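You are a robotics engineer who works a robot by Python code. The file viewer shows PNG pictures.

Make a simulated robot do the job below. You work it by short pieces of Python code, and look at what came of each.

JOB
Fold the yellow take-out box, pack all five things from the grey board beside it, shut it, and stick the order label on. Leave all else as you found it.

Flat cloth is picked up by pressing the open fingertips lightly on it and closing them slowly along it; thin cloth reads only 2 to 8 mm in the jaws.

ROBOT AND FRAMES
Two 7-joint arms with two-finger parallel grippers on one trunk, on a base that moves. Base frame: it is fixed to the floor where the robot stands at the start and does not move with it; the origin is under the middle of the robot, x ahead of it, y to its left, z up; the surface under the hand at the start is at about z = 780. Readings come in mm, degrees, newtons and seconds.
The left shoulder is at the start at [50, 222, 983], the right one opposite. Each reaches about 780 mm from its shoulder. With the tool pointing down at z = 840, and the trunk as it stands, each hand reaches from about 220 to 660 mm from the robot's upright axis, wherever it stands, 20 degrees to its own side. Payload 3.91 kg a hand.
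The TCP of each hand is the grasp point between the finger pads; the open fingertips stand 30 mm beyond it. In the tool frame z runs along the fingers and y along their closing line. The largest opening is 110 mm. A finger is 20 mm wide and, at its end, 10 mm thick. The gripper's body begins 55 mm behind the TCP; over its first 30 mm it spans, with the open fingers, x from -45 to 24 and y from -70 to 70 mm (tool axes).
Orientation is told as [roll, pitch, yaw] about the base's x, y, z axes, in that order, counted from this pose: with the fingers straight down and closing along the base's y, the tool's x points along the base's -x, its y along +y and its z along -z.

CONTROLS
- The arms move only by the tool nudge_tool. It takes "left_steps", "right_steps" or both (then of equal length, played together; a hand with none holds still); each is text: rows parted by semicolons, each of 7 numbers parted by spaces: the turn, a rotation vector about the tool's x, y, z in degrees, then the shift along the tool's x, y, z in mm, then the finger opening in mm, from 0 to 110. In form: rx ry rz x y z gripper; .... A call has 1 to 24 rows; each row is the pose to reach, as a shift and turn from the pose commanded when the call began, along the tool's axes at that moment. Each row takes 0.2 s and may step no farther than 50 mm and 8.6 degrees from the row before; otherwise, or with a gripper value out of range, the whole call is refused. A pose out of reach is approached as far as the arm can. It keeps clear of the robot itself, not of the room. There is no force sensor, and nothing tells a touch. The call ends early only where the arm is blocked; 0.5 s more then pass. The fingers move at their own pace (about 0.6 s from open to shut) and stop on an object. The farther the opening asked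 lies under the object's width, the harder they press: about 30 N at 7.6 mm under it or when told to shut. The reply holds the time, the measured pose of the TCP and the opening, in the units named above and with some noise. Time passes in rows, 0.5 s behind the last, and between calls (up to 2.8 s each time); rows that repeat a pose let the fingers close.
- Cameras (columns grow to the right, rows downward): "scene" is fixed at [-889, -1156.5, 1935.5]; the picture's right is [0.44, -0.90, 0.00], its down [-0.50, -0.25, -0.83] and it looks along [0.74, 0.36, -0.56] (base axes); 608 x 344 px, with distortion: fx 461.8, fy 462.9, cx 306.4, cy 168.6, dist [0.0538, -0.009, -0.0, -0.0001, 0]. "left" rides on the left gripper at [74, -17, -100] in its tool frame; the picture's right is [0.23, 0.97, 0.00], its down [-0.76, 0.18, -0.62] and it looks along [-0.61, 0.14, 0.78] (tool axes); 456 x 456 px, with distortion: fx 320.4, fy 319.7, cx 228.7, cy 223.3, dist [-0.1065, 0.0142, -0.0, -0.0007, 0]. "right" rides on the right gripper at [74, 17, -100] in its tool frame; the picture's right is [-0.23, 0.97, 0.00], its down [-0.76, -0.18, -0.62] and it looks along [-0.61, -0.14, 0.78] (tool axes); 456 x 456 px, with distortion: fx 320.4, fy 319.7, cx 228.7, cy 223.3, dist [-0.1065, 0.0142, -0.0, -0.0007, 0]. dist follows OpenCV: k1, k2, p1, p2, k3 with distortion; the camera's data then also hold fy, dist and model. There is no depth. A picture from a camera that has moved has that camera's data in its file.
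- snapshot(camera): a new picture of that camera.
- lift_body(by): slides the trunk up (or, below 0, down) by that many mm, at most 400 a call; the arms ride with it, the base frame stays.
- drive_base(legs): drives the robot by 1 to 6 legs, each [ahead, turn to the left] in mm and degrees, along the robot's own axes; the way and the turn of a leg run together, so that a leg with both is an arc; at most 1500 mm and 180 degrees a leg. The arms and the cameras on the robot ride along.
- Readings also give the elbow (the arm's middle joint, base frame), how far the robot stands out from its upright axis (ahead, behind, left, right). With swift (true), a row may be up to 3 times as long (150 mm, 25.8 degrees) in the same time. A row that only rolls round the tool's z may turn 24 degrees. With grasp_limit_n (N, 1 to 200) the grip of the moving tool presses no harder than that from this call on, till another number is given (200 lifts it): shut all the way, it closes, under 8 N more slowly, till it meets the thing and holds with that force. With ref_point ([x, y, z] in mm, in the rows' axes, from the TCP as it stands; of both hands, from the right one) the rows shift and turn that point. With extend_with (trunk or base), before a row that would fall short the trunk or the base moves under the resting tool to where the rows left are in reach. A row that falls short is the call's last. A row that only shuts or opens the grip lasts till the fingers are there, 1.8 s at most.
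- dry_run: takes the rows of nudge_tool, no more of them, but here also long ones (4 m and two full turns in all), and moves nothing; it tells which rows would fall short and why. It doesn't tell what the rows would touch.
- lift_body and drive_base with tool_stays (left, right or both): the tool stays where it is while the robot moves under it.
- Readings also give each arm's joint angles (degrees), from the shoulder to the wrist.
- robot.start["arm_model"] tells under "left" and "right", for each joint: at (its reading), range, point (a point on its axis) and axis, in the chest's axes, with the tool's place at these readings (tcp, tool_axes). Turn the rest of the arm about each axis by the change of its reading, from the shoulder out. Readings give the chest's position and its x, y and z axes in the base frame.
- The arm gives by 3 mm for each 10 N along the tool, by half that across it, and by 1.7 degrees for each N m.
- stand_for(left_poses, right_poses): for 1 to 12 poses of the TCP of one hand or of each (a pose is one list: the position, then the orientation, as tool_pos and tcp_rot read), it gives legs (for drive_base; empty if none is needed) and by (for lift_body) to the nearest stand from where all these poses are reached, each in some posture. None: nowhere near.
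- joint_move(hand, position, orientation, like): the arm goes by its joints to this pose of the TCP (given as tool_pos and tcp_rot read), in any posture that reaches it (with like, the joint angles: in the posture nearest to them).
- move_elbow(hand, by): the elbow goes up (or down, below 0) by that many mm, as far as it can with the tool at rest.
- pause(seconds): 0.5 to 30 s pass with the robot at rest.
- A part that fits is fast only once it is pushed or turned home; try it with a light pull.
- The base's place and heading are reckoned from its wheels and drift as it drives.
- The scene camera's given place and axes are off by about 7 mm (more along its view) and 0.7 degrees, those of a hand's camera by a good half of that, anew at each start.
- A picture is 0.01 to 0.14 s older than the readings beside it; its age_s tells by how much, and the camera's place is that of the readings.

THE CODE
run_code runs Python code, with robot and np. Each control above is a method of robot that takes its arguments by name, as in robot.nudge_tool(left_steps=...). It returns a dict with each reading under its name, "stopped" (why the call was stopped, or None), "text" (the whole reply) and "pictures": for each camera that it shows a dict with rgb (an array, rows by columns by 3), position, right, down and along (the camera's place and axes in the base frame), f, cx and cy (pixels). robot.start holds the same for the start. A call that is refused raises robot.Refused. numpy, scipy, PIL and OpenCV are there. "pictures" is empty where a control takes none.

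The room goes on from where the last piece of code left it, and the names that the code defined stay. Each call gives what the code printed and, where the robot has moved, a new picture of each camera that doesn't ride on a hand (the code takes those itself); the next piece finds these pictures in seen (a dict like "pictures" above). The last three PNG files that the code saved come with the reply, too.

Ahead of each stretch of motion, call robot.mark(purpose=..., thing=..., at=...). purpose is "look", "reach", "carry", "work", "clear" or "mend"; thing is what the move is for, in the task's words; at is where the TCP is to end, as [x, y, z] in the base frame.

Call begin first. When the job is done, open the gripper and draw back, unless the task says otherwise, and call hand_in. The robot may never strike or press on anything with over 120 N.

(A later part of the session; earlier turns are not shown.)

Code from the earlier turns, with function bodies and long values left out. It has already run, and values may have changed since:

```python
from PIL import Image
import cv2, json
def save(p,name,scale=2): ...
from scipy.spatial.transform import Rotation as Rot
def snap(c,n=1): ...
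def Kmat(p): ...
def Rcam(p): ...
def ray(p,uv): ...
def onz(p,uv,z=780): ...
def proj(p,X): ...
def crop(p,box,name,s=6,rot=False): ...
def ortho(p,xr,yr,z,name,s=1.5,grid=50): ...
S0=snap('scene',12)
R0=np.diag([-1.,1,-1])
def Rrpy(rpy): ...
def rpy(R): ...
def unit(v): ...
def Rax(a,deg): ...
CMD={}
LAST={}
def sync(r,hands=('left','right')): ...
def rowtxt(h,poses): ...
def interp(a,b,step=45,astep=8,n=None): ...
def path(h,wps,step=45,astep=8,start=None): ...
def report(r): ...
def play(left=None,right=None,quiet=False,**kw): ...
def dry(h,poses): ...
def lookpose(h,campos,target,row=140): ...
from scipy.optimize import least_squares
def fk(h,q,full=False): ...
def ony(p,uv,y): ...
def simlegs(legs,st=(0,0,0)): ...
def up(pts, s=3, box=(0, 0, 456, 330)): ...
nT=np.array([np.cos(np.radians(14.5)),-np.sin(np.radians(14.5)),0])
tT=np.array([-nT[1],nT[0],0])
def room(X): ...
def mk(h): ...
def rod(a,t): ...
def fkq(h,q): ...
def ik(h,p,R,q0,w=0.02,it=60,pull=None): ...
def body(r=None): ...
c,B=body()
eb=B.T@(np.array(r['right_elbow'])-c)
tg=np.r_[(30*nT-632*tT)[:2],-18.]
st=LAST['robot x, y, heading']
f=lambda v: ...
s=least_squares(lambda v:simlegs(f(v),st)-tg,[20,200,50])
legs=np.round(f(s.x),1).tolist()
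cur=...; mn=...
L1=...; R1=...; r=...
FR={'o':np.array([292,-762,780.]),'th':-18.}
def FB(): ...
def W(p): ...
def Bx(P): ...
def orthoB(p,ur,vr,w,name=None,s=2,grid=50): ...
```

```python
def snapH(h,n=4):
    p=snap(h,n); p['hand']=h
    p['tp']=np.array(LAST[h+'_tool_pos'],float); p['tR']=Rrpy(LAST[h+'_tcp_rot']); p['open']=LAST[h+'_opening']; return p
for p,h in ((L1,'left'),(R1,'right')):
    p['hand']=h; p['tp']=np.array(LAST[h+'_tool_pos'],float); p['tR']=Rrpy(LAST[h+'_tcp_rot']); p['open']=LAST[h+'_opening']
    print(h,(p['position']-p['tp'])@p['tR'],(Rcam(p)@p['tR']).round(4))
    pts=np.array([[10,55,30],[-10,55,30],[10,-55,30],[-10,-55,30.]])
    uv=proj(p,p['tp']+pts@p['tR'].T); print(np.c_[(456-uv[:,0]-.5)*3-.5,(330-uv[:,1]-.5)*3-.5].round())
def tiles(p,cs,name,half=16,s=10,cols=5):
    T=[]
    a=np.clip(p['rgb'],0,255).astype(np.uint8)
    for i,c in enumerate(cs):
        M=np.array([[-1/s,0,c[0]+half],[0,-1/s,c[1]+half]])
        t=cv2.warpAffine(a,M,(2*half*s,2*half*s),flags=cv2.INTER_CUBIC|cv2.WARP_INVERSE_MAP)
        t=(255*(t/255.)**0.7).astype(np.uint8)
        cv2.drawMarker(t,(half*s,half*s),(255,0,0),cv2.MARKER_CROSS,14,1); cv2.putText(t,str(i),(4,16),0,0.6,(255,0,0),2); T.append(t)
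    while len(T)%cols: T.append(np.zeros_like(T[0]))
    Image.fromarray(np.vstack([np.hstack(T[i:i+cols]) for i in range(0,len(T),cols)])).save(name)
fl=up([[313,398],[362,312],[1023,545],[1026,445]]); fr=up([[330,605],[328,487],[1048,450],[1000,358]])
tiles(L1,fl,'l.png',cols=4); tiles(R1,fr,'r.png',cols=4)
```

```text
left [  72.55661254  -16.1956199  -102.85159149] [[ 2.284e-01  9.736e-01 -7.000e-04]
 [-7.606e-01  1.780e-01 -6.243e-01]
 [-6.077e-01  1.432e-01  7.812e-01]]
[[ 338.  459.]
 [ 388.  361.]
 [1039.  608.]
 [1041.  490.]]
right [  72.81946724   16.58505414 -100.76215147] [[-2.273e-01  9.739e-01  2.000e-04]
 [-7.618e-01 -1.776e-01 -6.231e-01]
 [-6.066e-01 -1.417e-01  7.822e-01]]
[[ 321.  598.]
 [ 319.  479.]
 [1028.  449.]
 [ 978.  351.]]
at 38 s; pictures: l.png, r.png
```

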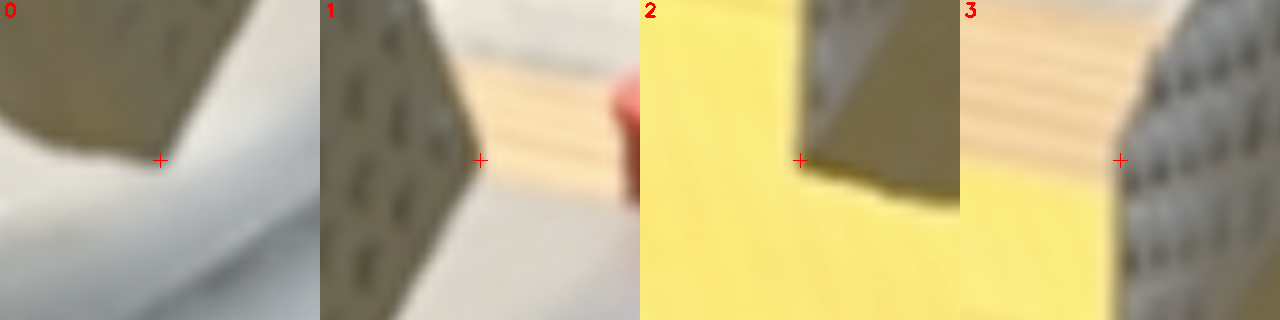

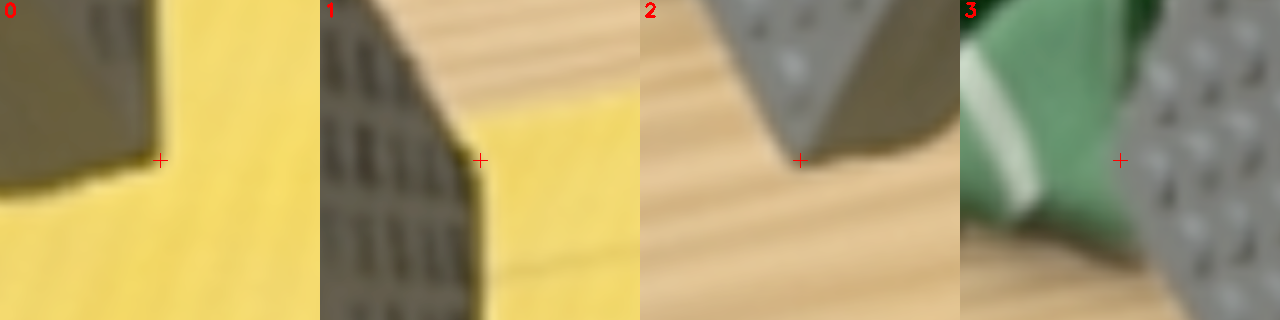

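```python
CAL={'left':np.zeros(6),'right':np.zeros(6)}
def cal(p,c=None):
    if 'raw' in p: p=p['raw']
    c=CAL[p['hand']] if c is None else c
    q=dict(p); Rc=Rcam(p); U,_,V=np.linalg.svd(Rc); Rc=U@V
    q['position']=np.asarray(p['position'],float)+c[:3]@Rc
    Rn=Rot.from_rotvec(np.radians(c[3:])).as_matrix()@Rc
    q['right'],q['down'],q['along']=Rn; q['raw']=p; return q
def fromortho(p,px,ur,vr,w,s=2):
    px=np.asarray(px,float).reshape(-1,2); return proj(p,W(np.c_[ur[1]-px[:,1]/s,vr[1]-px[:,0]/s,np.full(len(px),w)]))
MOD={'bc':(80,128),'s1':(58,122),'s2':(27,122),'oc':(80,210),'ic':(74,301),'e1':(144,203),'e2':(157,181),'d1':(225,191),'d2':(284,191),'j':(162.5,117),'lc':(316,117)}
OBS=[]
def addobs(p,d,ur,vr,w=3,s=2):
    for (k,sg),px in d.items(): OBS.append((p.get('raw',p),k,sg,fromortho(p,px,ur,vr,w,s)[0]))
addobs(R1,{('bc',-1):(970,645),('s1',-1):(961,689),('s2',-1):(961,754),('oc',-1):(1138,642),('ic',-1):(1311,654),('e1',-1):(1119,519),('e2',-1):(1072,495),('d1',-1):(1095,356),('d2',-1):(1094,242),('j',-1):(953,485),('lc',-1):(948,185),('lc',1):(498,187)},(-80,420),(-350,350))
addobs(L1,{('bc',1):(455,617),('s1',1):(464,664),('s2',1):(465,733),('oc',1):(279,618),('ic',1):(97,633),('e1',1):(297,486),('e2',1):(347,461),('d1',1):(320,309),('d2',1):(319,185),('j',1):(470,444),('lc',1):(470,121),('lc',-1):(951,117)},(-80,420),(-350,350))
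FOBS=[(L1,fl+np.array([[0,-.8],[0,0],[0,-.4],[0,.5]])),(R1,fr+np.array([[0,-.2],[0,0],[0,-.8],[.5,0]]))]
def bundle(zprior=(783,3)):
    keys=list(MOD); m0=np.array([MOD[k] for k in keys],float)
    def res(x):
        c={'left':x[:6],'right':x[6:12]}; o=x[12:15]; Rb=Rax([0,0,1],x[15]); m=m0+x[18:].reshape(-1,2); out=[]; cc={}
        for p,k,sg,uv in OBS:
            if id(p) not in cc: cc[id(p)]=cal(p,c[p['hand']])
            a=m[keys.index(k)]; out+=list((proj(cc[id(p)],o+Rb@[a[0],sg*a[1],0])[0]-uv)/0.7)
        for p,uv in FOBS:
            g=p['open']/2+x[16]; pts=np.array([[x[17],g,30],[-x[17],g,30],[x[17],-g,30],[-x[17],-g,30.]])
            out+=list(((proj(cal(p,c[p['hand']]),p['tp']+pts@p['tR'].T)-uv)/1.0).ravel())
        out+=list(x[:3]/4)+list(x[3:6]/.45)+list(x[6:9]/4)+list(x[9:12]/.45)+[(o[2]-zprior[0])/zprior[1],x[16]/.7,(x[17]-10)/1.5]+list(x[18:]/1.5)
        return np.array(out)
    x0=np.r_[CAL['left'],CAL['right'],FR['o']+[0,0,3],FR['th'],0,10,np.zeros(2*len(keys))]
    s=least_squares(res,x0,loss='soft_l1',f_scale=2); x=s.x; sd=np.sqrt(np.diag(np.linalg.inv(s.jac.T@s.jac)))
    print('L',x[:6].round(2),'R',x[6:12].round(2)); print('blank',x[12:16].round(2),'sd',sd[12:16].round(2),'finger',x[16:18].round(2),'rms',np.sqrt(np.mean(s.fun**2)).round(2))
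    print({k:(m0[i]+x[18+2*i:20+2*i]).round(1).tolist() for i,k in enumerate(keys)})
    print(s.fun[:2*len(OBS)+8*len(FOBS)].round(1))
    return x
x=bundle()
```

```text
L [-3.54 -7.47  1.86 -0.5  -0.05 -0.06] R [ 1.96  0.76  2.37 -0.05 -0.14 -0.01]
blank [ 313.41 -776.82  778.68  -17.55] sd [1.83 0.74 1.53 0.15] finger [0.24 9.35] rms 0.58
{'bc': [80.0, 125.7], 's1': [57.5, 121.1], 's2': [24.4, 120.9], 'oc': [80.5, 211.3], 'ic': [74.1, 300.2], 'e1': [143.9, 202.2], 'e2': [156.3, 178.2], 'd1': [226.4, 190.2], 'd2': [284.9, 190.1], 'j': [162.5, 117.5], 'lc': [316.6, 115.8]}
[-0.2  0.1 -0.4  0.2 -0.3  0.3  0.3 -0.6 -0.2 -0.1  0.1 -0.1  0.1 -0.1
  0.  -0.5 -0.  -0.3 -0.1  0.4 -0.1  0.5  0.6  0.1  0.3 -0.1 -0.2  0.
 -0.2  0.3  0.   0.1  0.1  0.3  0.4  0.3  0.7  0.8  0.6 -0.6  0.6 -0.5
 -0.3 -0.4 -0.8 -0.  -0.5 -0.1 -0.3 -0.5 -0.2 -0.3 -0.1 -0.9  0.   1.3
  0.2  0.6  0.2 -1.   0.1  0.3  0.  -0.1]
at 38 s; pictures: none, as the robot has not moved
```

```python
CAL['left']=x[:6].copy(); CAL['right']=x[6:12].copy(); FR['o']=np.array([x[12],x[13],x[14]-3]); FR['th']=x[15]
X,Y,Z=np.eye(3)
def pose(pt,Rb,g,tl=(0,0,30)):
    # pt: box-frame place of the tool point tl ; Rb: tool axes in the box frame
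    return [W(np.asarray(pt,float)-Rb@np.asarray(tl,float)),FB()@Rb,g]
def Rt(roll=0,pitch=0,yaw=0): return Rax(Z,yaw)@Rax(X,roll)@Rax(Y,pitch)@R0
def chk(h,poses,q0=None,fwd=0,dz=0,every=1,dy=0):
    c,B=body(); c=c+B@[fwd,dy,dz]; q=np.array(LAST[h+'_joint angles'] if q0 is None else q0,float); s=1 if h=='left' else -1
    for i,(p,R,g) in enumerate(poses):
        q,e,a,el=ik(h,B.T@(p-c),B.T@R,q,it=30,pull=0.7*q+0.3*np.array([25,35,-20,100,0,-40,0]))
        if i%every==0 or i==len(poses)-1 or e>1: print(i,q.round(),'err',round(e,1),round(a,1),'elb',el.round())
    return q
def backfold(phi,beta,e=40,s=160,d=22,g=5):
    Rp=Rax(Y,-phi); Rf=Rax(X,-e)
    pt=np.array([80,0,1.5])+Rp@(np.array([s,-116.5,0])+Rf@[0,-d,0])
    return pose(pt,Rp@Rt(90-e,-beta),g)
peel=pose([240,-191,1],Rt(8,-8),110,(0,-55,30))
ps=path('right',[peel,backfold(0,20)])+[backfold(f,20-30*f/115) for f in np.linspace(0,115,12)]
chk('right',ps,fwd=105,every=2)
print('left'); chk('left',path('left',[pose([-20,45,3],Rt(0,-30),100)]),fwd=105,every=2)
print('front'); chk('right',[pose([-178,-100,-25],Rt(0,-20),0)]*2+[pose([-110,-100,40],Rt(0,-25),0),pose([-55,-100,60],Rt(0,-10),0)],fwd=105)
```

```text
0 [   0.   15.  -21.  141.    1. -105.   26.] err 4.0 0.6 elb [  71. -291. -290.]
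2 [  13.   12.  -18.  119.   11. -102.   24.] err 0.0 0.0 elb [ 134. -278. -281.]
4 [ 28.   9. -17.  91.  17. -97.  20.] err 0.0 0.0 elb [ 203. -262. -253.]
6 [ 48.   3. -16.  49.  20. -85.  11.] err 0.0 0.0 elb [ 283. -231. -186.]
8 [ 42.   6.  -9.  54.  31. -82.   7.] err 0.0 0.0 elb [ 265. -248. -206.]
10 [ 38.   7.  -2.  55.  43. -78.   2.] err 0.0 0.0 elb [ 249. -260. -219.]
12 [ 36.   8.   5.  52.  56. -75.  -7.] err 0.0 0.0 elb [ 239. -265. -227.]
14 [ 31.   9.   4.  63.  59. -75. -10.] err 0.0 0.0 elb [ 218. -270. -242.]
16 [ 21.  12.   3.  82.  67. -71. -17.] err 0.0 0.0 elb [ 173. -287. -264.]
18 [ 10.  17.   3.  98.  75. -64. -28.] err 0.0 0.0 elb [ 120. -308. -277.]
20 [ -3.  18.   6. 111.  83. -57. -47.] err 0.0 0.0 elb [  55. -314. -284.]
22 [-16.  10.  13. 118.  92. -57. -76.] err 0.0 0.0 elb [ -12. -279. -286.]
24 [ -24.   -3.   21.  116.  102.  -69. -109.] err 0.0 0.0 elb [ -55. -212. -279.]
left
0 [  15.   33.  -52.  141.    2. -106.   59.] err 20.3 3.0 elb [ 130.  370. -247.]
2 [  1.  19. -48. 133. -12. -98.  48.] err 0.0 0.0 elb [  70.  303. -287.]
4 [ -3.   5. -47. 117. -20. -90.  43.] err 0.0 0.0 elb [  46.  235. -298.]
front
0 [-34.  22. -43. 136. -23. -83.  45.] err 0.0 0.0 elb [ -96. -319. -242.]
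1 [-36.  20. -41. 136. -24. -83.  43.] err 0.0 0.0 elb [-103. -311. -240.]
2 [-26.   9. -37. 141. -24. -94.  30.] err 6.7 1.0 elb [ -65. -255. -273.]
3 [ -12.  -20.  -17.  133.  -27. -112.   -1.] err 3.0 1.3 elb [  11. -115. -276.]
at 38 s; pictures: none, as the robot has not moved
```

```python
robot.mark(purpose='reach',thing='yellow take-out box')
r=robot.drive_base(legs=[[105,0]]); LAST.update(r); sync(r); print(r['stopped'],r['robot x, y, heading'])
if not r['stopped']:
    pl=path('left',[pose([-25,45,70],Rt(0,-28),100)],step=35); pr=path('right',[pose([235,-200,50],Rt(8,-8),110,(0,-55,30))],step=40)
    dry('left',pl); dry('right',pr)
    robot.mark(purpose='reach',thing='base and lid flap of the yellow box',at=pr[-1][0].tolist())
    play(left=pl,right=pr)
    L2=snapH('left'); R2=snapH('right')
    orthoB(cal(R2),(100,420),(-300,100),3,'r.png',s=3); orthoB(cal(L2),(-100,420),(-250,300),3,'l.png',s=2)
```

```text
stopped in leg 1: the robot was blocked (the scanner: something stands in the base's way); the commanded pose is now the measured one [-73.3, -638.1, -17.1]
at 42 s; pictures: scene
```

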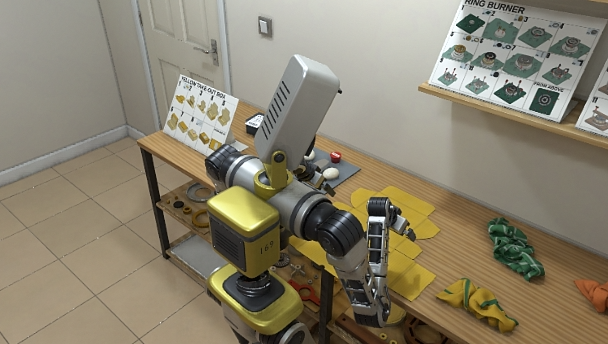

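```python
print(r['text']); c,B=body(); print(B.T@(FR['o']-c))
for dz in (0,-80):
    peel=pose([238,-191,1],Rt(8,-14),110,(0,-55,30))
    ps=[peel,peel,backfold(0,25)]+[backfold(f,25-30*f/115) for f in np.linspace(0,115,6)]
    print('dz',dz); chk('right',ps,dz=dz)
S=snap('scene',6); crop(S,(190,230,380,344),'c.png',7)
```

```text
time_s: 41.8
left_tool_pos: [379.3, -601.5, 939.5]
left_tcp_rot: [-0.1, -38.0, -16.8]
left_opening: 110.0
left_joint angles: [17.3, 28.3, -29.9, 132.3, 12.1, -99.3, 40.8]
left_elbow: [172.3, -346.1, 933.6]
right_tool_pos: [280.7, -926.4, 940.2]
right_tcp_rot: [-0.3, -38.0, -16.6]
right_opening: 109.9
right_joint angles: [10.8, 15.2, -20.6, 132.1, 3.3, -101.4, 25.5]
right_elbow: [-36.2, -958.4, 899.5]
trunk travel left (down, up): [-424.0, 59.0]
robot x, y, heading: [-73.3, -638.1, -17.1]
stands out: [446.0, 293.0, 424.0, 355.0]
chest position: [-72.6, -641.6, 1182.8]
chest axes: [[0.9565, -0.2918, 0.0], [0.2918, 0.9565, 0.0], [0.0, 0.0, 1.0]]
stopped in leg 1: the robot was blocked (the scanner: something stands in the base's way); the commanded pose is now the measured one
[ 408.67257828  -16.70314648 -407.11519851]
dz 0
0 [ 56.  -0. -13.  32.  17. -72.   7.] err 0.0 0.0 elb [ 307. -216. -151.]
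1 [ 56.  -0. -13.  32.  17. -72.   7.] err 0.0 0.0 elb [ 307. -216. -151.]
2 [ 47.   5.  13.  32.  50. -67. -17.] err 0.0 0.0 elb [ 279. -252. -189.]
3 [ 47.   5.  12.  32.  51. -67. -16.] err 0.0 0.0 elb [ 279. -253. -189.]
4 [ 33.   5.  10.  62.  59. -69. -22.] err 0.0 0.0 elb [ 226. -253. -239.]
5 [ 21.   7.   9.  82.  69. -67. -34.] err 0.0 0.0 elb [ 173. -263. -269.]
6 [  8.   8.  11.  97.  80. -63. -52.] err 0.0 0.0 elb [ 112. -266. -289.]
7 [ -4.   3.  16. 105.  91. -64. -79.] err 0.0 0.0 elb [  49. -244. -298.]
8 [ -12.   -5.   23.  104.  101.  -74. -111.] err 0.0 0.0 elb [   5. -202. -294.]
dz -80
0 [ 56.   1. -13.  47.  17. -87.  11.] err 0.0 0.0 elb [ 309. -225. -148.]
1 [ 56.   2. -14.  47.  18. -87.  11.] err 0.0 0.0 elb [ 309. -225. -148.]
2 [ 44.   5.  10.  53.  48. -77.  -1.] err 0.0 0.0 elb [ 270. -252. -200.]
3 [ 44.   6.   7.  53.  50. -77.  -0.] err 0.0 0.0 elb [ 269. -256. -200.]
4 [ 35.   8.   6.  74.  58. -75.  -8.] err 0.0 0.0 elb [ 234. -266. -231.]
5 [ 25.  11.   6.  92.  67. -70. -18.] err 0.0 0.0 elb [ 191. -283. -256.]
6 [ 13.  14.   8. 107.  76. -63. -34.] err 0.0 0.0 elb [ 133. -295. -277.]
7 [ -1.  11.  13. 117.  87. -60. -60.] err 0.0 0.0 elb [  63. -282. -292.]
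8 [-13.  -0.  20. 119.  99. -66. -95.] err 0.0 0.0 elb [   3. -228. -295.]
at 42 s; pictures: c.png
```

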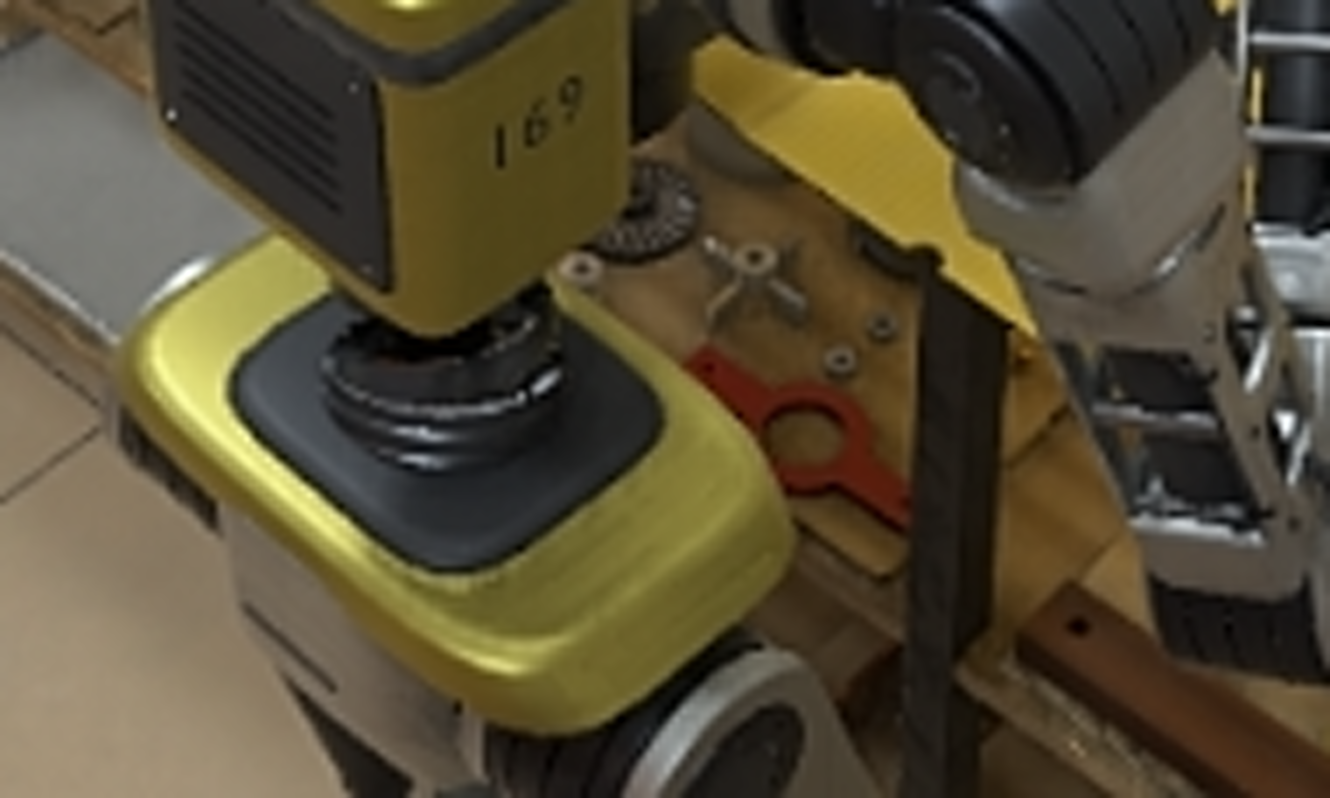

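```python
pl=path('left',[pose([-25,45,70],Rt(0,-28),100)],step=35); pr=path('right',[pose([230,-200,45],Rt(8,-13),110,(0,-55,30))],step=40)
a=dry('left',pl); b=dry('right',pr)
if 'every row' in a['text'] and 'every row' in b['text']:
    robot.mark(purpose='reach',thing='base and lid flap of the yellow box',at=pr[-1][0].tolist())
    play(left=pl,right=pr)
    L2=snapH('left'); R2=snapH('right')
    orthoB(cal(R2),(100,420),(-300,100),3,'r.png',s=3); orthoB(cal(L2),(-100,420),(-250,300),3,'l.png',s=2)
```

```text
every row is in reach
every row is in reach
left [288.1, -721.9, 872.9] [0.1, -28.3, -17.3] open 100.1 err [-1.6  0.2  0.7] 0.4 q [17.1, 7.8, -51.2, 119.3, -4.0, -106.2, 50.0] elb [145.4, -445.9, 902.8]
right [479.9, -987.4, 856.4] [8.2, -13.0, -19.3] open 109.9 err [-1.3 -0.6 -0.9] 0.2 q [53.1, 3.0, -14.7, 46.4, 19.2, -83.9, 10.1] elb [144.1, -952.0, 1016.8]
t 44.2 stopped None chest [-72.7, -641.6, 1182.8] base [-73.3, -638.1, -17.1]
at 44 s; pictures: scene, r.png, l.png
```

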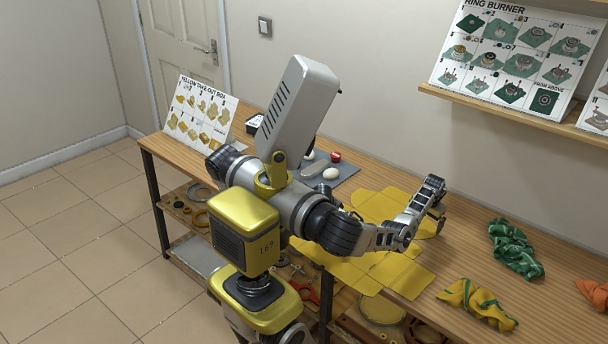

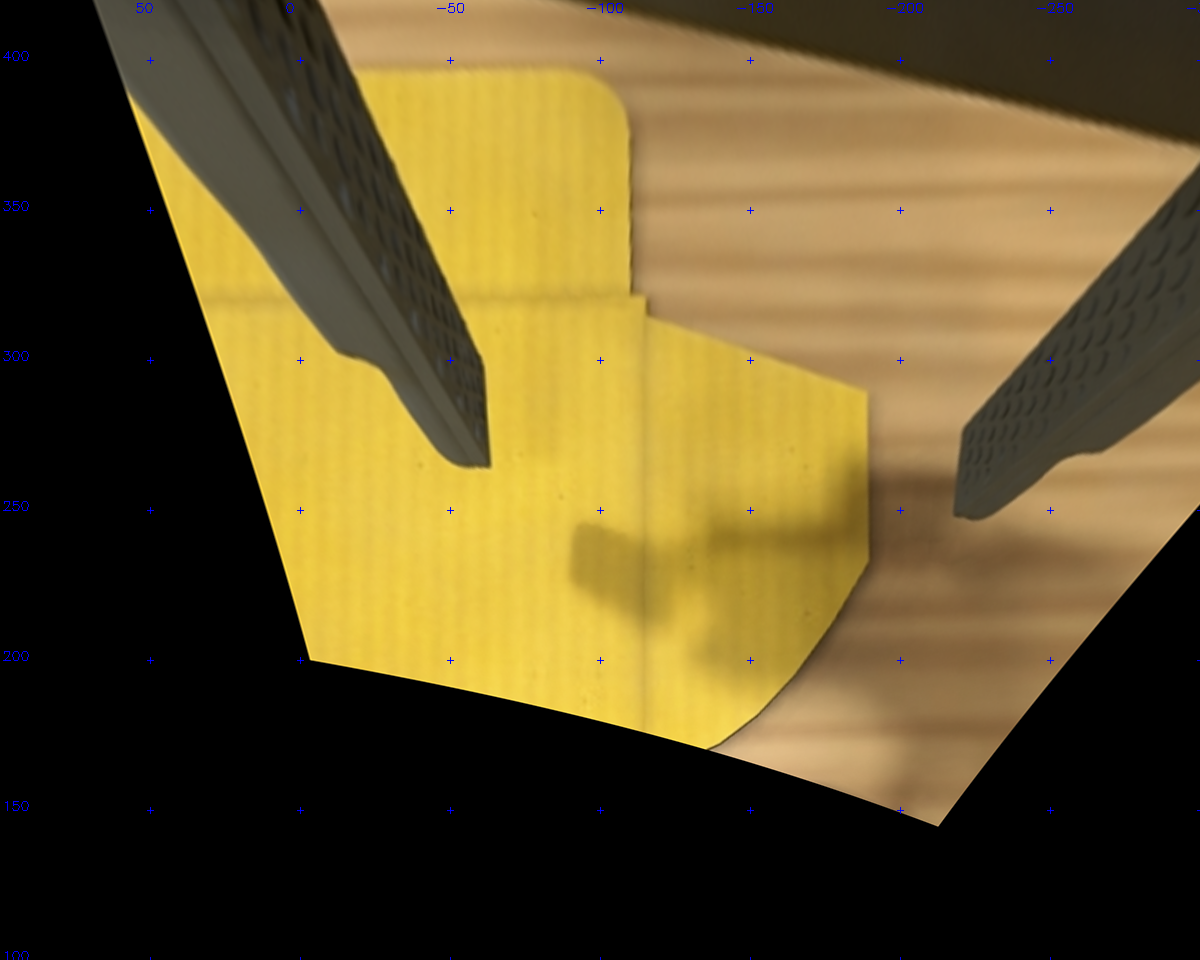

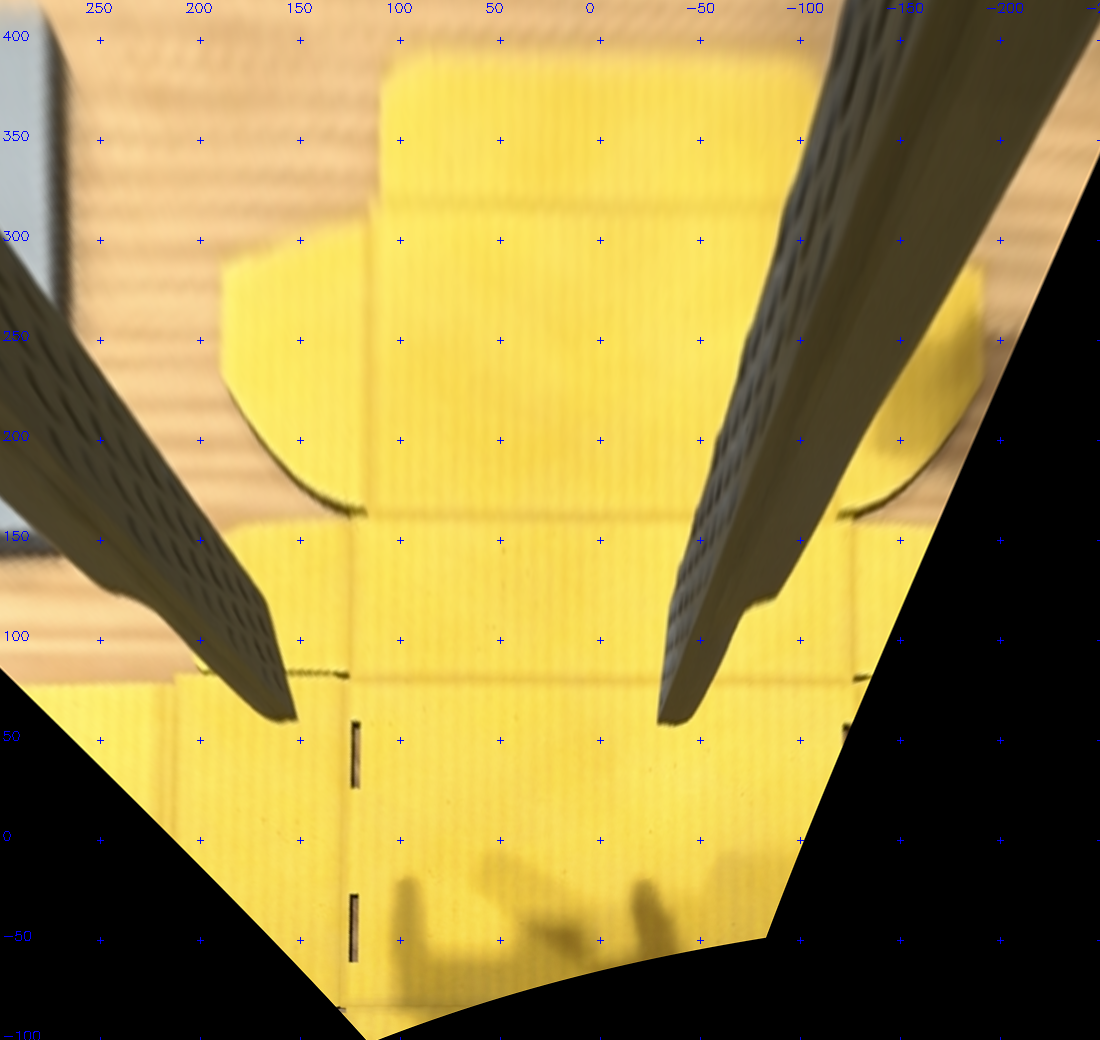

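```python
addobs(cal(R2),{('d1',-1):(869,561),('d2',-1):(868,392),('lc',-1):(646,297)},(100,420),(-300,100),s=3)
addobs(cal(L2),{('bc',1):(345,678),('s1',1):(356,722),('s2',1):(356,788),('oc',1):(175,674),('j',1):(366,514),('j',-1):(838,516),('d1',1):(221,378),('bc',-1):(853,679),('s1m',1):(353,961),('s2m',1):(354,895),('bcm',1):(342,1009)},(-100,420),(-250,300),s=2)
def bundle(zprior=(780,5)):
    keys=list(MOD); m0=np.array([MOD[k] for k in keys],float); nk=2*len(keys)
    def res(x):
        c={'left':x[:6],'right':x[6:12]}; m=m0+x[18:18+nk].reshape(-1,2); out=[]; cc={}; od=x[18+nk:]
        for p,k,sg,uv in OBS:
            if id(p) not in cc: cc[id(p)]=cal(p,c[p['hand']])
            old=p is L1 or p is R1
            o=x[12:15]+(np.r_[od[:2],0] if old else 0); Rb=Rax([0,0,1],x[15]+(od[2] if old else 0))
            su=-1 if k.endswith('m') else 1; a=m[keys.index(k[:-1] if su<0 else k)]
            out+=list((proj(cc[id(p)],o+Rb@[su*a[0],sg*a[1],0])[0]-uv)/0.8)
        for p,uv in FOBS:
            g=p['open']/2+x[16]; pts=np.array([[x[17],g,30],[-x[17],g,30],[x[17],-g,30],[-x[17],-g,30.]])
            out+=list(((proj(cal(p,c[p['hand']]),p['tp']+pts@p['tR'].T)-uv)/1.0).ravel())
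        out+=list(x[:3]/4)+list(x[3:6]/.45)+list(x[6:9]/4)+list(x[9:12]/.45)+[(x[14]-zprior[0])/zprior[1],x[16]/.7,(x[17]-10)/1.5]+list(x[18:18+nk]/1.5)+list(od/[2,2,.2])
        return np.array(out)
    x0=np.r_[CAL['left'],CAL['right'],FR['o']+[0,0,3],FR['th'],0,10,np.zeros(nk+3)]
    s=least_squares(res,x0,loss='soft_l1',f_scale=2); x=s.x; sd=np.sqrt(np.diag(np.linalg.inv(s.jac.T@s.jac)))
    print('L',x[:6].round(2),'R',x[6:12].round(2)); print('blank',x[12:16].round(2),'sd',sd[12:16].round(2),'finger',x[16:18].round(2),'odo',x[-3:].round(2),'rms',np.sqrt(np.mean(s.fun**2)).round(2))
    print({k:(m0[i]+x[18+2*i:20+2*i]).round(1).tolist() for i,k in enumerate(keys)})
    print(s.fun[:2*len(OBS)+8*len(FOBS)].round(1))
    return x
x=bundle()
for i in range(3):
    p=robot.snapshot(camera='right')['pictures']['right']; print(p['position'])
```

```text
L [-3.94 -8.46  4.18 -0.21 -0.2   0.13] R [ 1.41 -0.44  4.35  0.27 -0.31 -0.15]
blank [ 313.47 -776.09  779.2   -17.46] sd [1.37 0.48 1.11 0.13] finger [-0.55  9.23] odo [ 0.08 -0.35 -0.03] rms 0.88
{'bc': [82.8, 126.5], 's1': [59.4, 121.4], 's2': [26.5, 121.1], 'oc': [82.3, 210.9], 'ic': [75.2, 299.5], 'e1': [145.2, 202.2], 'e2': [157.7, 178.4], 'd1': [232.5, 190.1], 'd2': [288.5, 190.1], 'j': [163.9, 117.7], 'lc': [320.7, 116.4]}
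[-0.6  1.1 -0.1  0.3  0.2  0.9  0.8 -0.4 -0.2 -0.2 -0.  -0.4 -0.1 -0.4
  0.9  0.8  0.2 -0.3 -0.1 -0.2 -0.5  0.3  0.3 -0.4  1.1  0.4 -0.1 -0.5
 -0.   0.1 -0.2 -0.1  0.3  0.   0.4 -0.3  0.8  0.1 -0.4  0.6 -0.1 -0.6
 -0.4 -1.2 -0.7 -0.2 -1.3 -0.9 -0.6 -0.8 -0.6 -0.4  0.5 -0.3 -0.7  0.9
  0.8  0.1  0.8  0.2  1.  -0.3  1.2  0.3  0.8  0.2  0.6  0.3 -0.8  0.6
 -0.3 -0.3 -0.5  0.1 -1.4  0.4 -0.  -0.2 -0.1 -0.1 -0.1 -1.4 -0.   0.9
  0.2  0.7  0.2 -1.1  0.1  0.7  0.1  0.2]
[ 391.8 -953.1  939.8]
[ 391.8 -953.1  939.8]
[ 391.8 -953.1  939.8]
at 44 s; pictures: none, as the robot has not moved
```

```python
CAL['left']=x[:6].copy(); CAL['right']=x[6:12].copy(); FR['o']=np.array([x[12],x[13],x[14]-3]); FR['th']=x[15]
def meas(h,tl=(0,0,30)):
    return Bx(np.array(LAST[h+'_tool_pos'])+Rrpy(LAST[h+'_tcp_rot'])@np.asarray(tl,float))
def cmdp(h,tl=(0,0,30)): return Bx(CMD[h][0]+CMD[h][1]@np.asarray(tl,float))
PAD=(0,-55,30)
pl=path('left',[pose([-20,45,16],Rt(0,-28),100)+[30],pose([-20,45,3],Rt(0,-28),100)+[7]])
pr=path('right',[pose([244,-196,10],Rt(8,-13),110,PAD)+[20],pose([244,-196,0.5],Rt(8,-13),110,PAD)+[5]])
robot.mark(purpose='reach',thing='base and lid flap of the yellow box',at=pr[-1][0].tolist())
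play(left=pl,right=pr)
print('L low corner',meas('left',(9.3,0,30)),cmdp('left',(9.3,0,30)))
print('R low corner',meas('right',(9.3,-61,30)),cmdp('right',(9.3,-61,30)),'pad',meas('right',PAD))
R3=snapH('right'); crop(R3,(0,0,456,330),'r.png',3,rot=True); crop(R3,(60,140,150,230),'r2.png',10,rot=True)
```

```text
left [294.1, -722.3, 812.4] [-0.1, -29.0, -17.2] open 99.7 err [-0.4  0.6  6.7] 1.0 q [13.6, 10.8, -53.0, 111.2, -5.8, -93.4, 53.0] elb [128.1, -431.6, 898.7]
right [493.7, -985.6, 819.4] [7.5, -13.1, -19.4] open 109.8 err [-2.4  0.6  6.1] 0.8 q [59.6, -0.3, -15.1, 25.4, 18.6, -70.4, 7.0] elb [165.1, -940.6, 1050.8]
t 45.3 stopped None chest [-74.2, -641.5, 1183.2] base [-73.4, -638.0, -17.1]
L low corner [-28.20951586  45.48034588   5.45020656] [-28.21141261  45.          -1.36608553]
R low corner [ 232.34435112 -202.30402622    4.36543425] [ 234.9383584  -201.65045205   -2.40672377] pad [ 241.42141969 -196.65988856    7.23606765]
at 45 s; pictures: scene, r.png, r2.png
```

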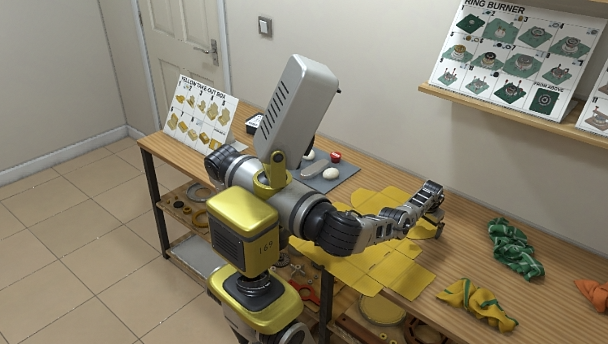

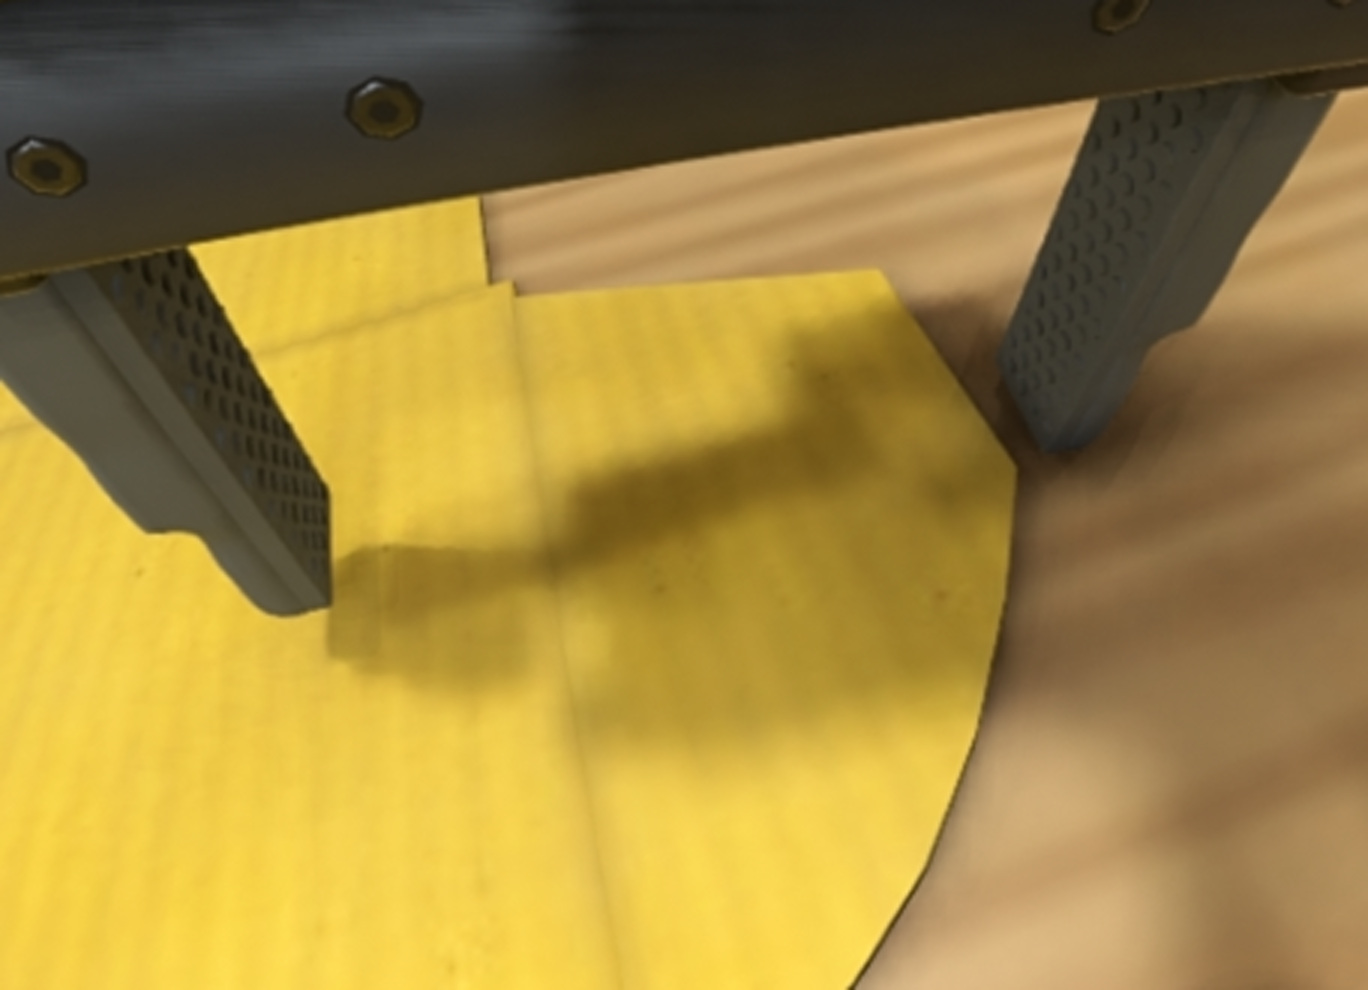

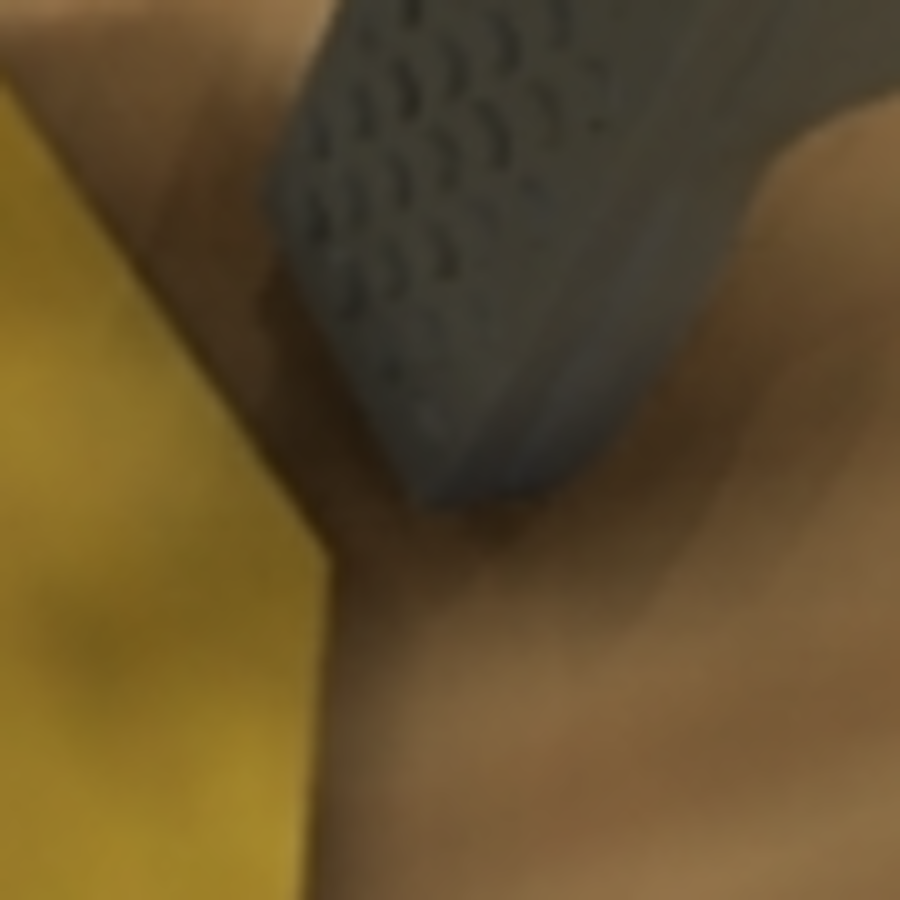

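```python
addo=lambda p,k,sg,uv: OBS.append((p,k,sg,np.array(uv,float)))
addo(R3,'d1',-1,up([[328,553]],10,(60,140,150,230))[0]); addo(R3,'d2',-1,up([[878,270]])[0]); addo(R3,'lc',-1,up([[512,283]])[0])
x=bundle((782.7,0.3))
CAL['left']=x[:6].copy(); CAL['right']=x[6:12].copy(); FR['o']=np.array([x[12],x[13],780.]); FR['th']=x[15]
c=cal(R3)
print('edge',Bx(onz(c,up([[328,553],[100,220]],10,(60,140,150,230)),782.7)),'pad corner',Bx(onz(c,up([[420,505]],10,(60,140,150,230)),781.2)),meas('right',(9.3,-55,30)))
print(cmdp('right',PAD),meas('right',PAD),cmdp('left'),meas('left'))
```

```text
L [-4.02 -8.57  0.39  0.04 -0.22  0.17] R [ 0.97 -0.49  0.71  0.53 -0.47 -0.17]
blank [ 309.77 -775.85  782.42  -17.26] sd [0.68 0.48 0.33 0.11] finger [0.74 9.47] odo [-0.2   0.66 -0.14] rms 0.95
{'bc': [82.4, 126.0], 's1': [59.2, 121.0], 's2': [26.5, 120.8], 'oc': [82.2, 210.1], 'ic': [75.2, 298.1], 'e1': [145.1, 201.5], 'e2': [157.6, 177.8], 'd1': [233.3, 189.5], 'd2': [289.1, 189.4], 'j': [163.7, 117.4], 'lc': [321.1, 116.4]}
[-0.4  1.  -0.1  0.4  0.2  1.1  0.7 -0.2 -0.3 -0.  -0.1 -0.3 -0.1 -0.4
  1.   1.   0.3 -0.4 -0.2 -0.2 -0.9  0.2  0.2 -0.6  0.8  0.3 -0.3 -0.5
 -0.2  0.  -0.1  0.   0.5  0.1  0.6 -0.2  0.9  0.2 -0.3  0.9 -0.1 -0.6
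 -0.3 -1.2 -0.2 -0.2 -1.2 -0.9  0.2 -0.6  0.5 -0.8  0.6 -1.  -0.8  0.8
  0.8  0.2  0.8  0.3  1.1 -0.4  1.3  0.2  0.8  0.5  0.4  0.3 -1.4  0.9
 -0.1 -0.1 -0.4  0.3 -1.2  0.3 -0.9 -0.2 -1.2  0.4  0.2  0.6 -0.2 -0.4
 -0.5 -0.3  0.1 -1.6  0.1  0.6  0.2  0.7  0.1 -1.1  0.1  0.5  0.2  0. ]
edge [[ 233.32690377 -189.16353729    2.7       ]
 [ 258.13815976 -189.21380584    2.7       ]] pad corner [[ 235.43670179 -195.1353614     1.2       ]] [ 235.30202468 -196.2812329     1.33072322]
[ 246.93451889 -195.96853142   -3.29748728] [ 244.35368138 -196.6195361     3.43858038] [-16.23397302  45.93918831  -0.79748728] [-16.30782713  46.45626137   6.16144875]
at 45 s; pictures: none, as the robot has not moved
```

```python
pr=[pose([247,-195,3.6],Rt(8,-13),110,PAD),pose([247,-191,3.6],Rt(8,-13),110,PAD),pose([247,-188.6,3.6],Rt(8,-13),110,PAD),pose([247,-187.6,3.7],Rt(8,-13),110,PAD)]
for th,ro in ((2,8),(5,10),(9,13),(14,17),(20,22)):
    t=np.radians(th); pr.append(pose([247-th*0.1,-117-70.4*np.cos(t)+th*0.08,3.7+72.5*np.sin(t)],Rt(ro,-13),110,PAD))
robot.mark(purpose='work',thing='lid side flap of the yellow box',at=pr[-1][0].tolist())
play(right=pr)
print(meas('right',PAD),cmdp('right',PAD))
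R4=snapH('right'); L4=snapH('left'); crop(R4,(0,0,456,330),'r.png',3,rot=True); crop(L4,(0,0,456,330),'l.png',3,rot=True)
```

```text
left [294.4, -722.4, 812.3] [0.0, -28.9, -17.1] open 99.7 err [-0.1  0.5  6.6] 1.0 q [13.6, 10.8, -52.9, 111.4, -5.7, -93.7, 53.0] elb [130.9, -430.6, 897.8]
right [494.7, -980.6, 855.9] [22.3, -11.9, -22.2] open 110.0 err [-0.6  1.1 -0.3] 0.3 q [57.1, 2.7, -6.9, 35.1, 28.5, -78.2, 2.6] elb [159.1, -954.3, 1034.7]
t 48.4 stopped None chest [-72.7, -641.7, 1182.5] base [-73.3, -638.1, -17.1]
[ 243.94058765 -180.8766713    28.31864994] [ 245.         -181.5543605    28.49646039]
at 48 s; pictures: scene, r.png, l.png
```

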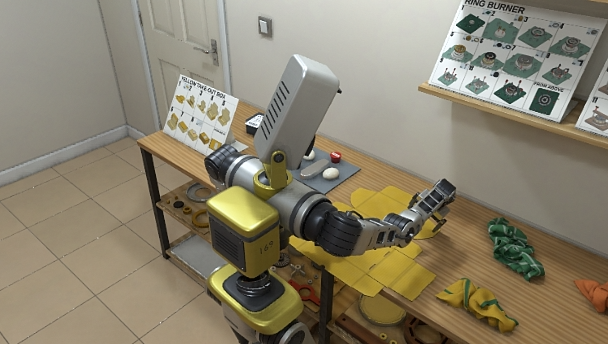

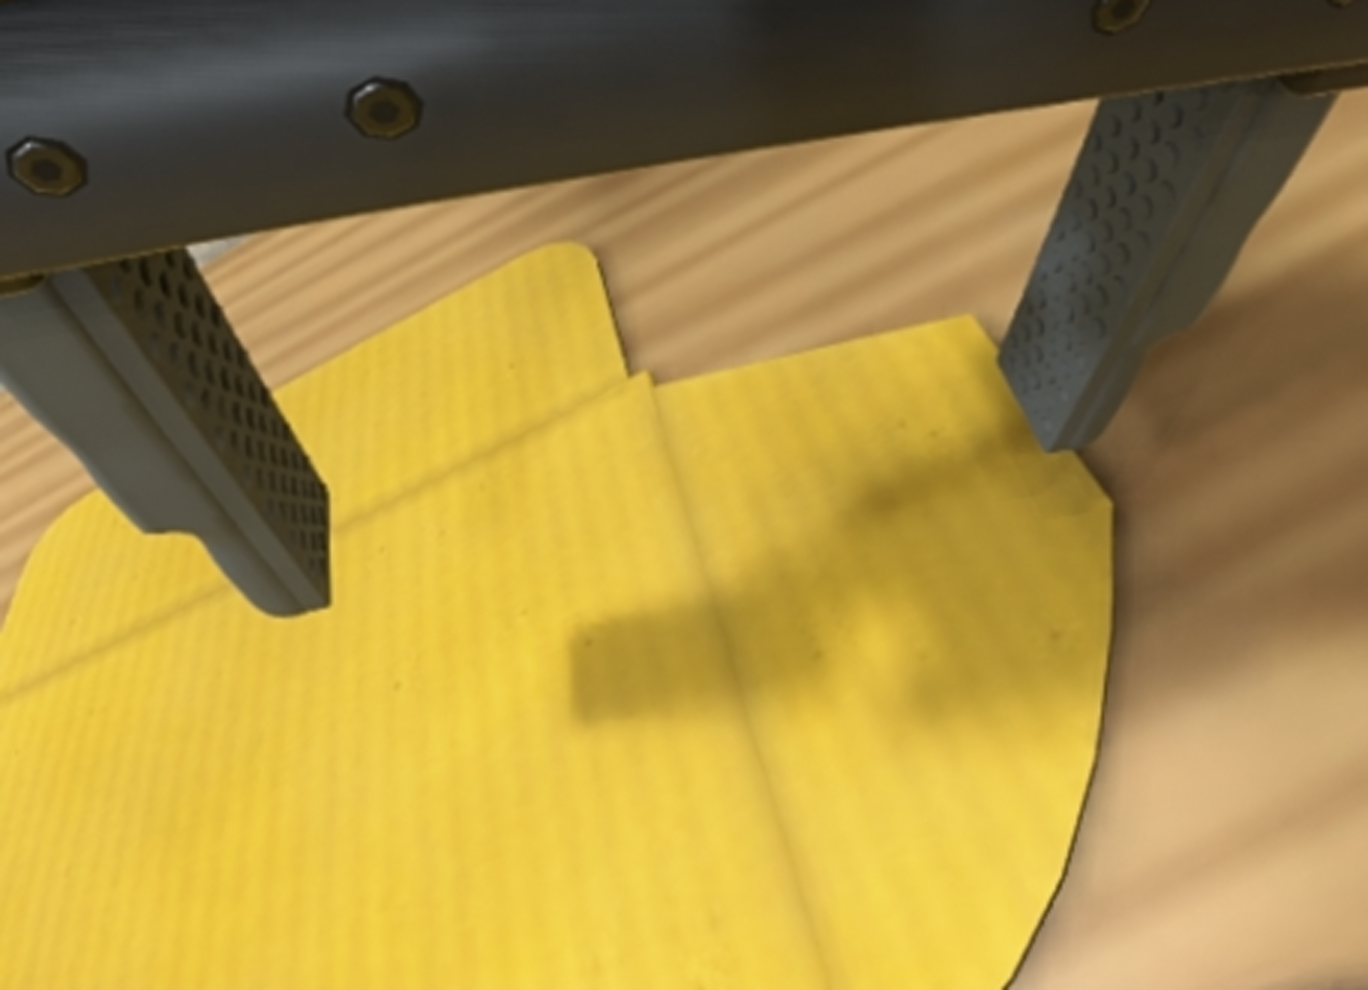

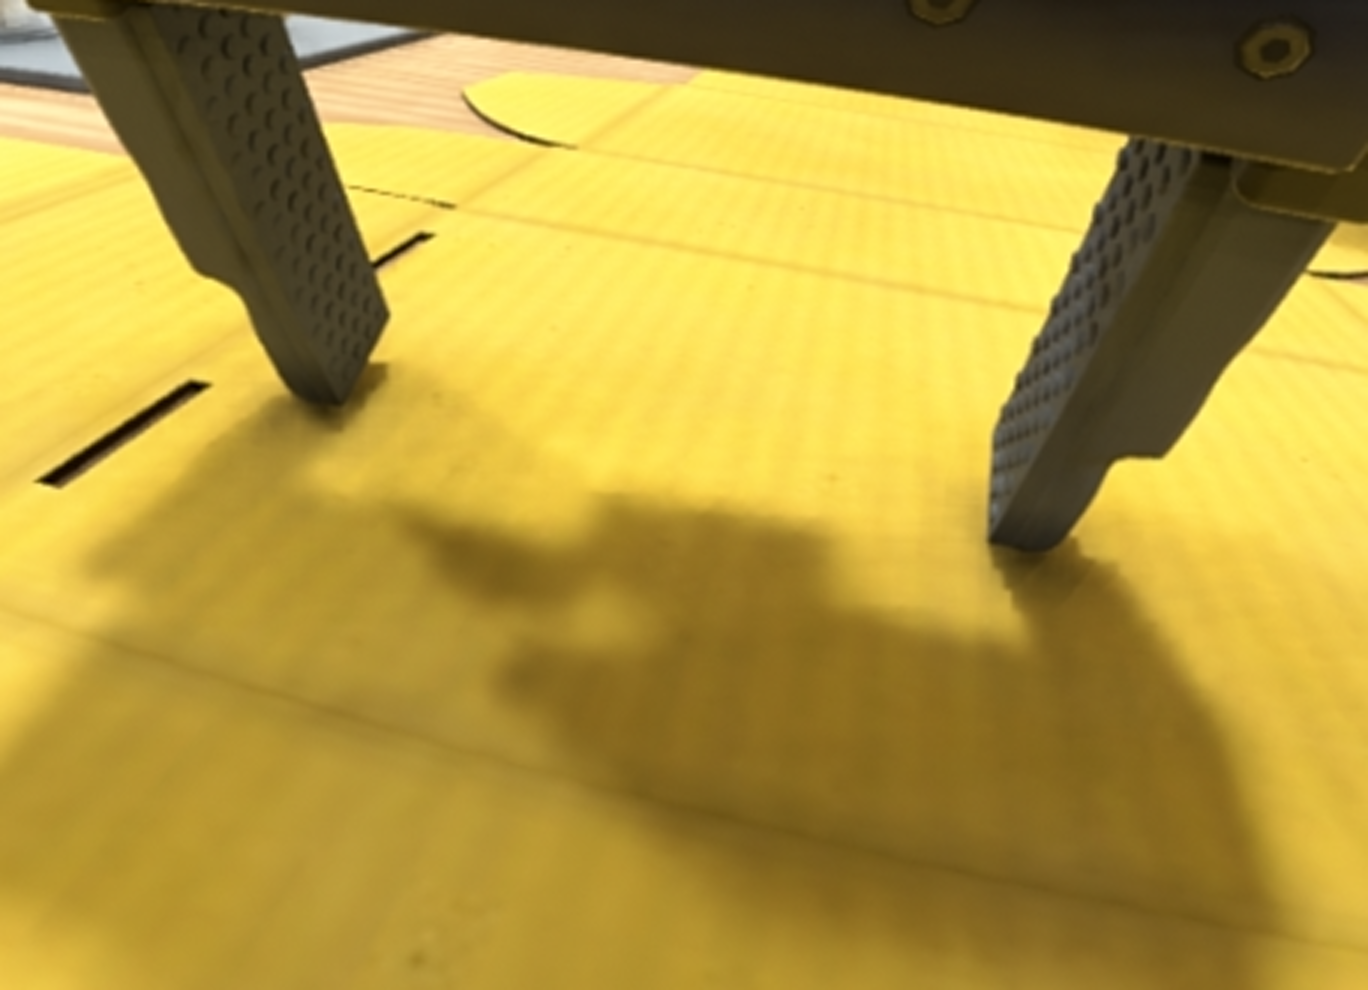

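```python
c=cal(R4)
print(Bx(onz(c,up([[1113,503],[972,315],[648,371]]),782.7)))
c=cal(L4); print(Bx(onz(c,up([[38,481],[60,487],[192,379],[212,385],[455,207]]),782.7)))
crop(L4,(380,160,456,270),'l.png',10,rot=True); crop(R4,(50,130,150,240),'r.png',10,rot=True)
```

```text
[[ 234.28358631 -187.83011259    2.7       ]
 [ 289.51700615 -187.64348368    2.7       ]
 [ 321.94023396 -115.34989959    2.7       ]]
[[-62.48876347 120.37530315   2.7       ]
 [-62.43018276 116.74891093   2.7       ]
 [-29.94150312 120.35953616   2.7       ]
 [-30.32660182 116.28717103   2.7       ]
 [ 75.36307966 121.29773989   2.7       ]]
at 48 s; pictures: l.png, r.png
```

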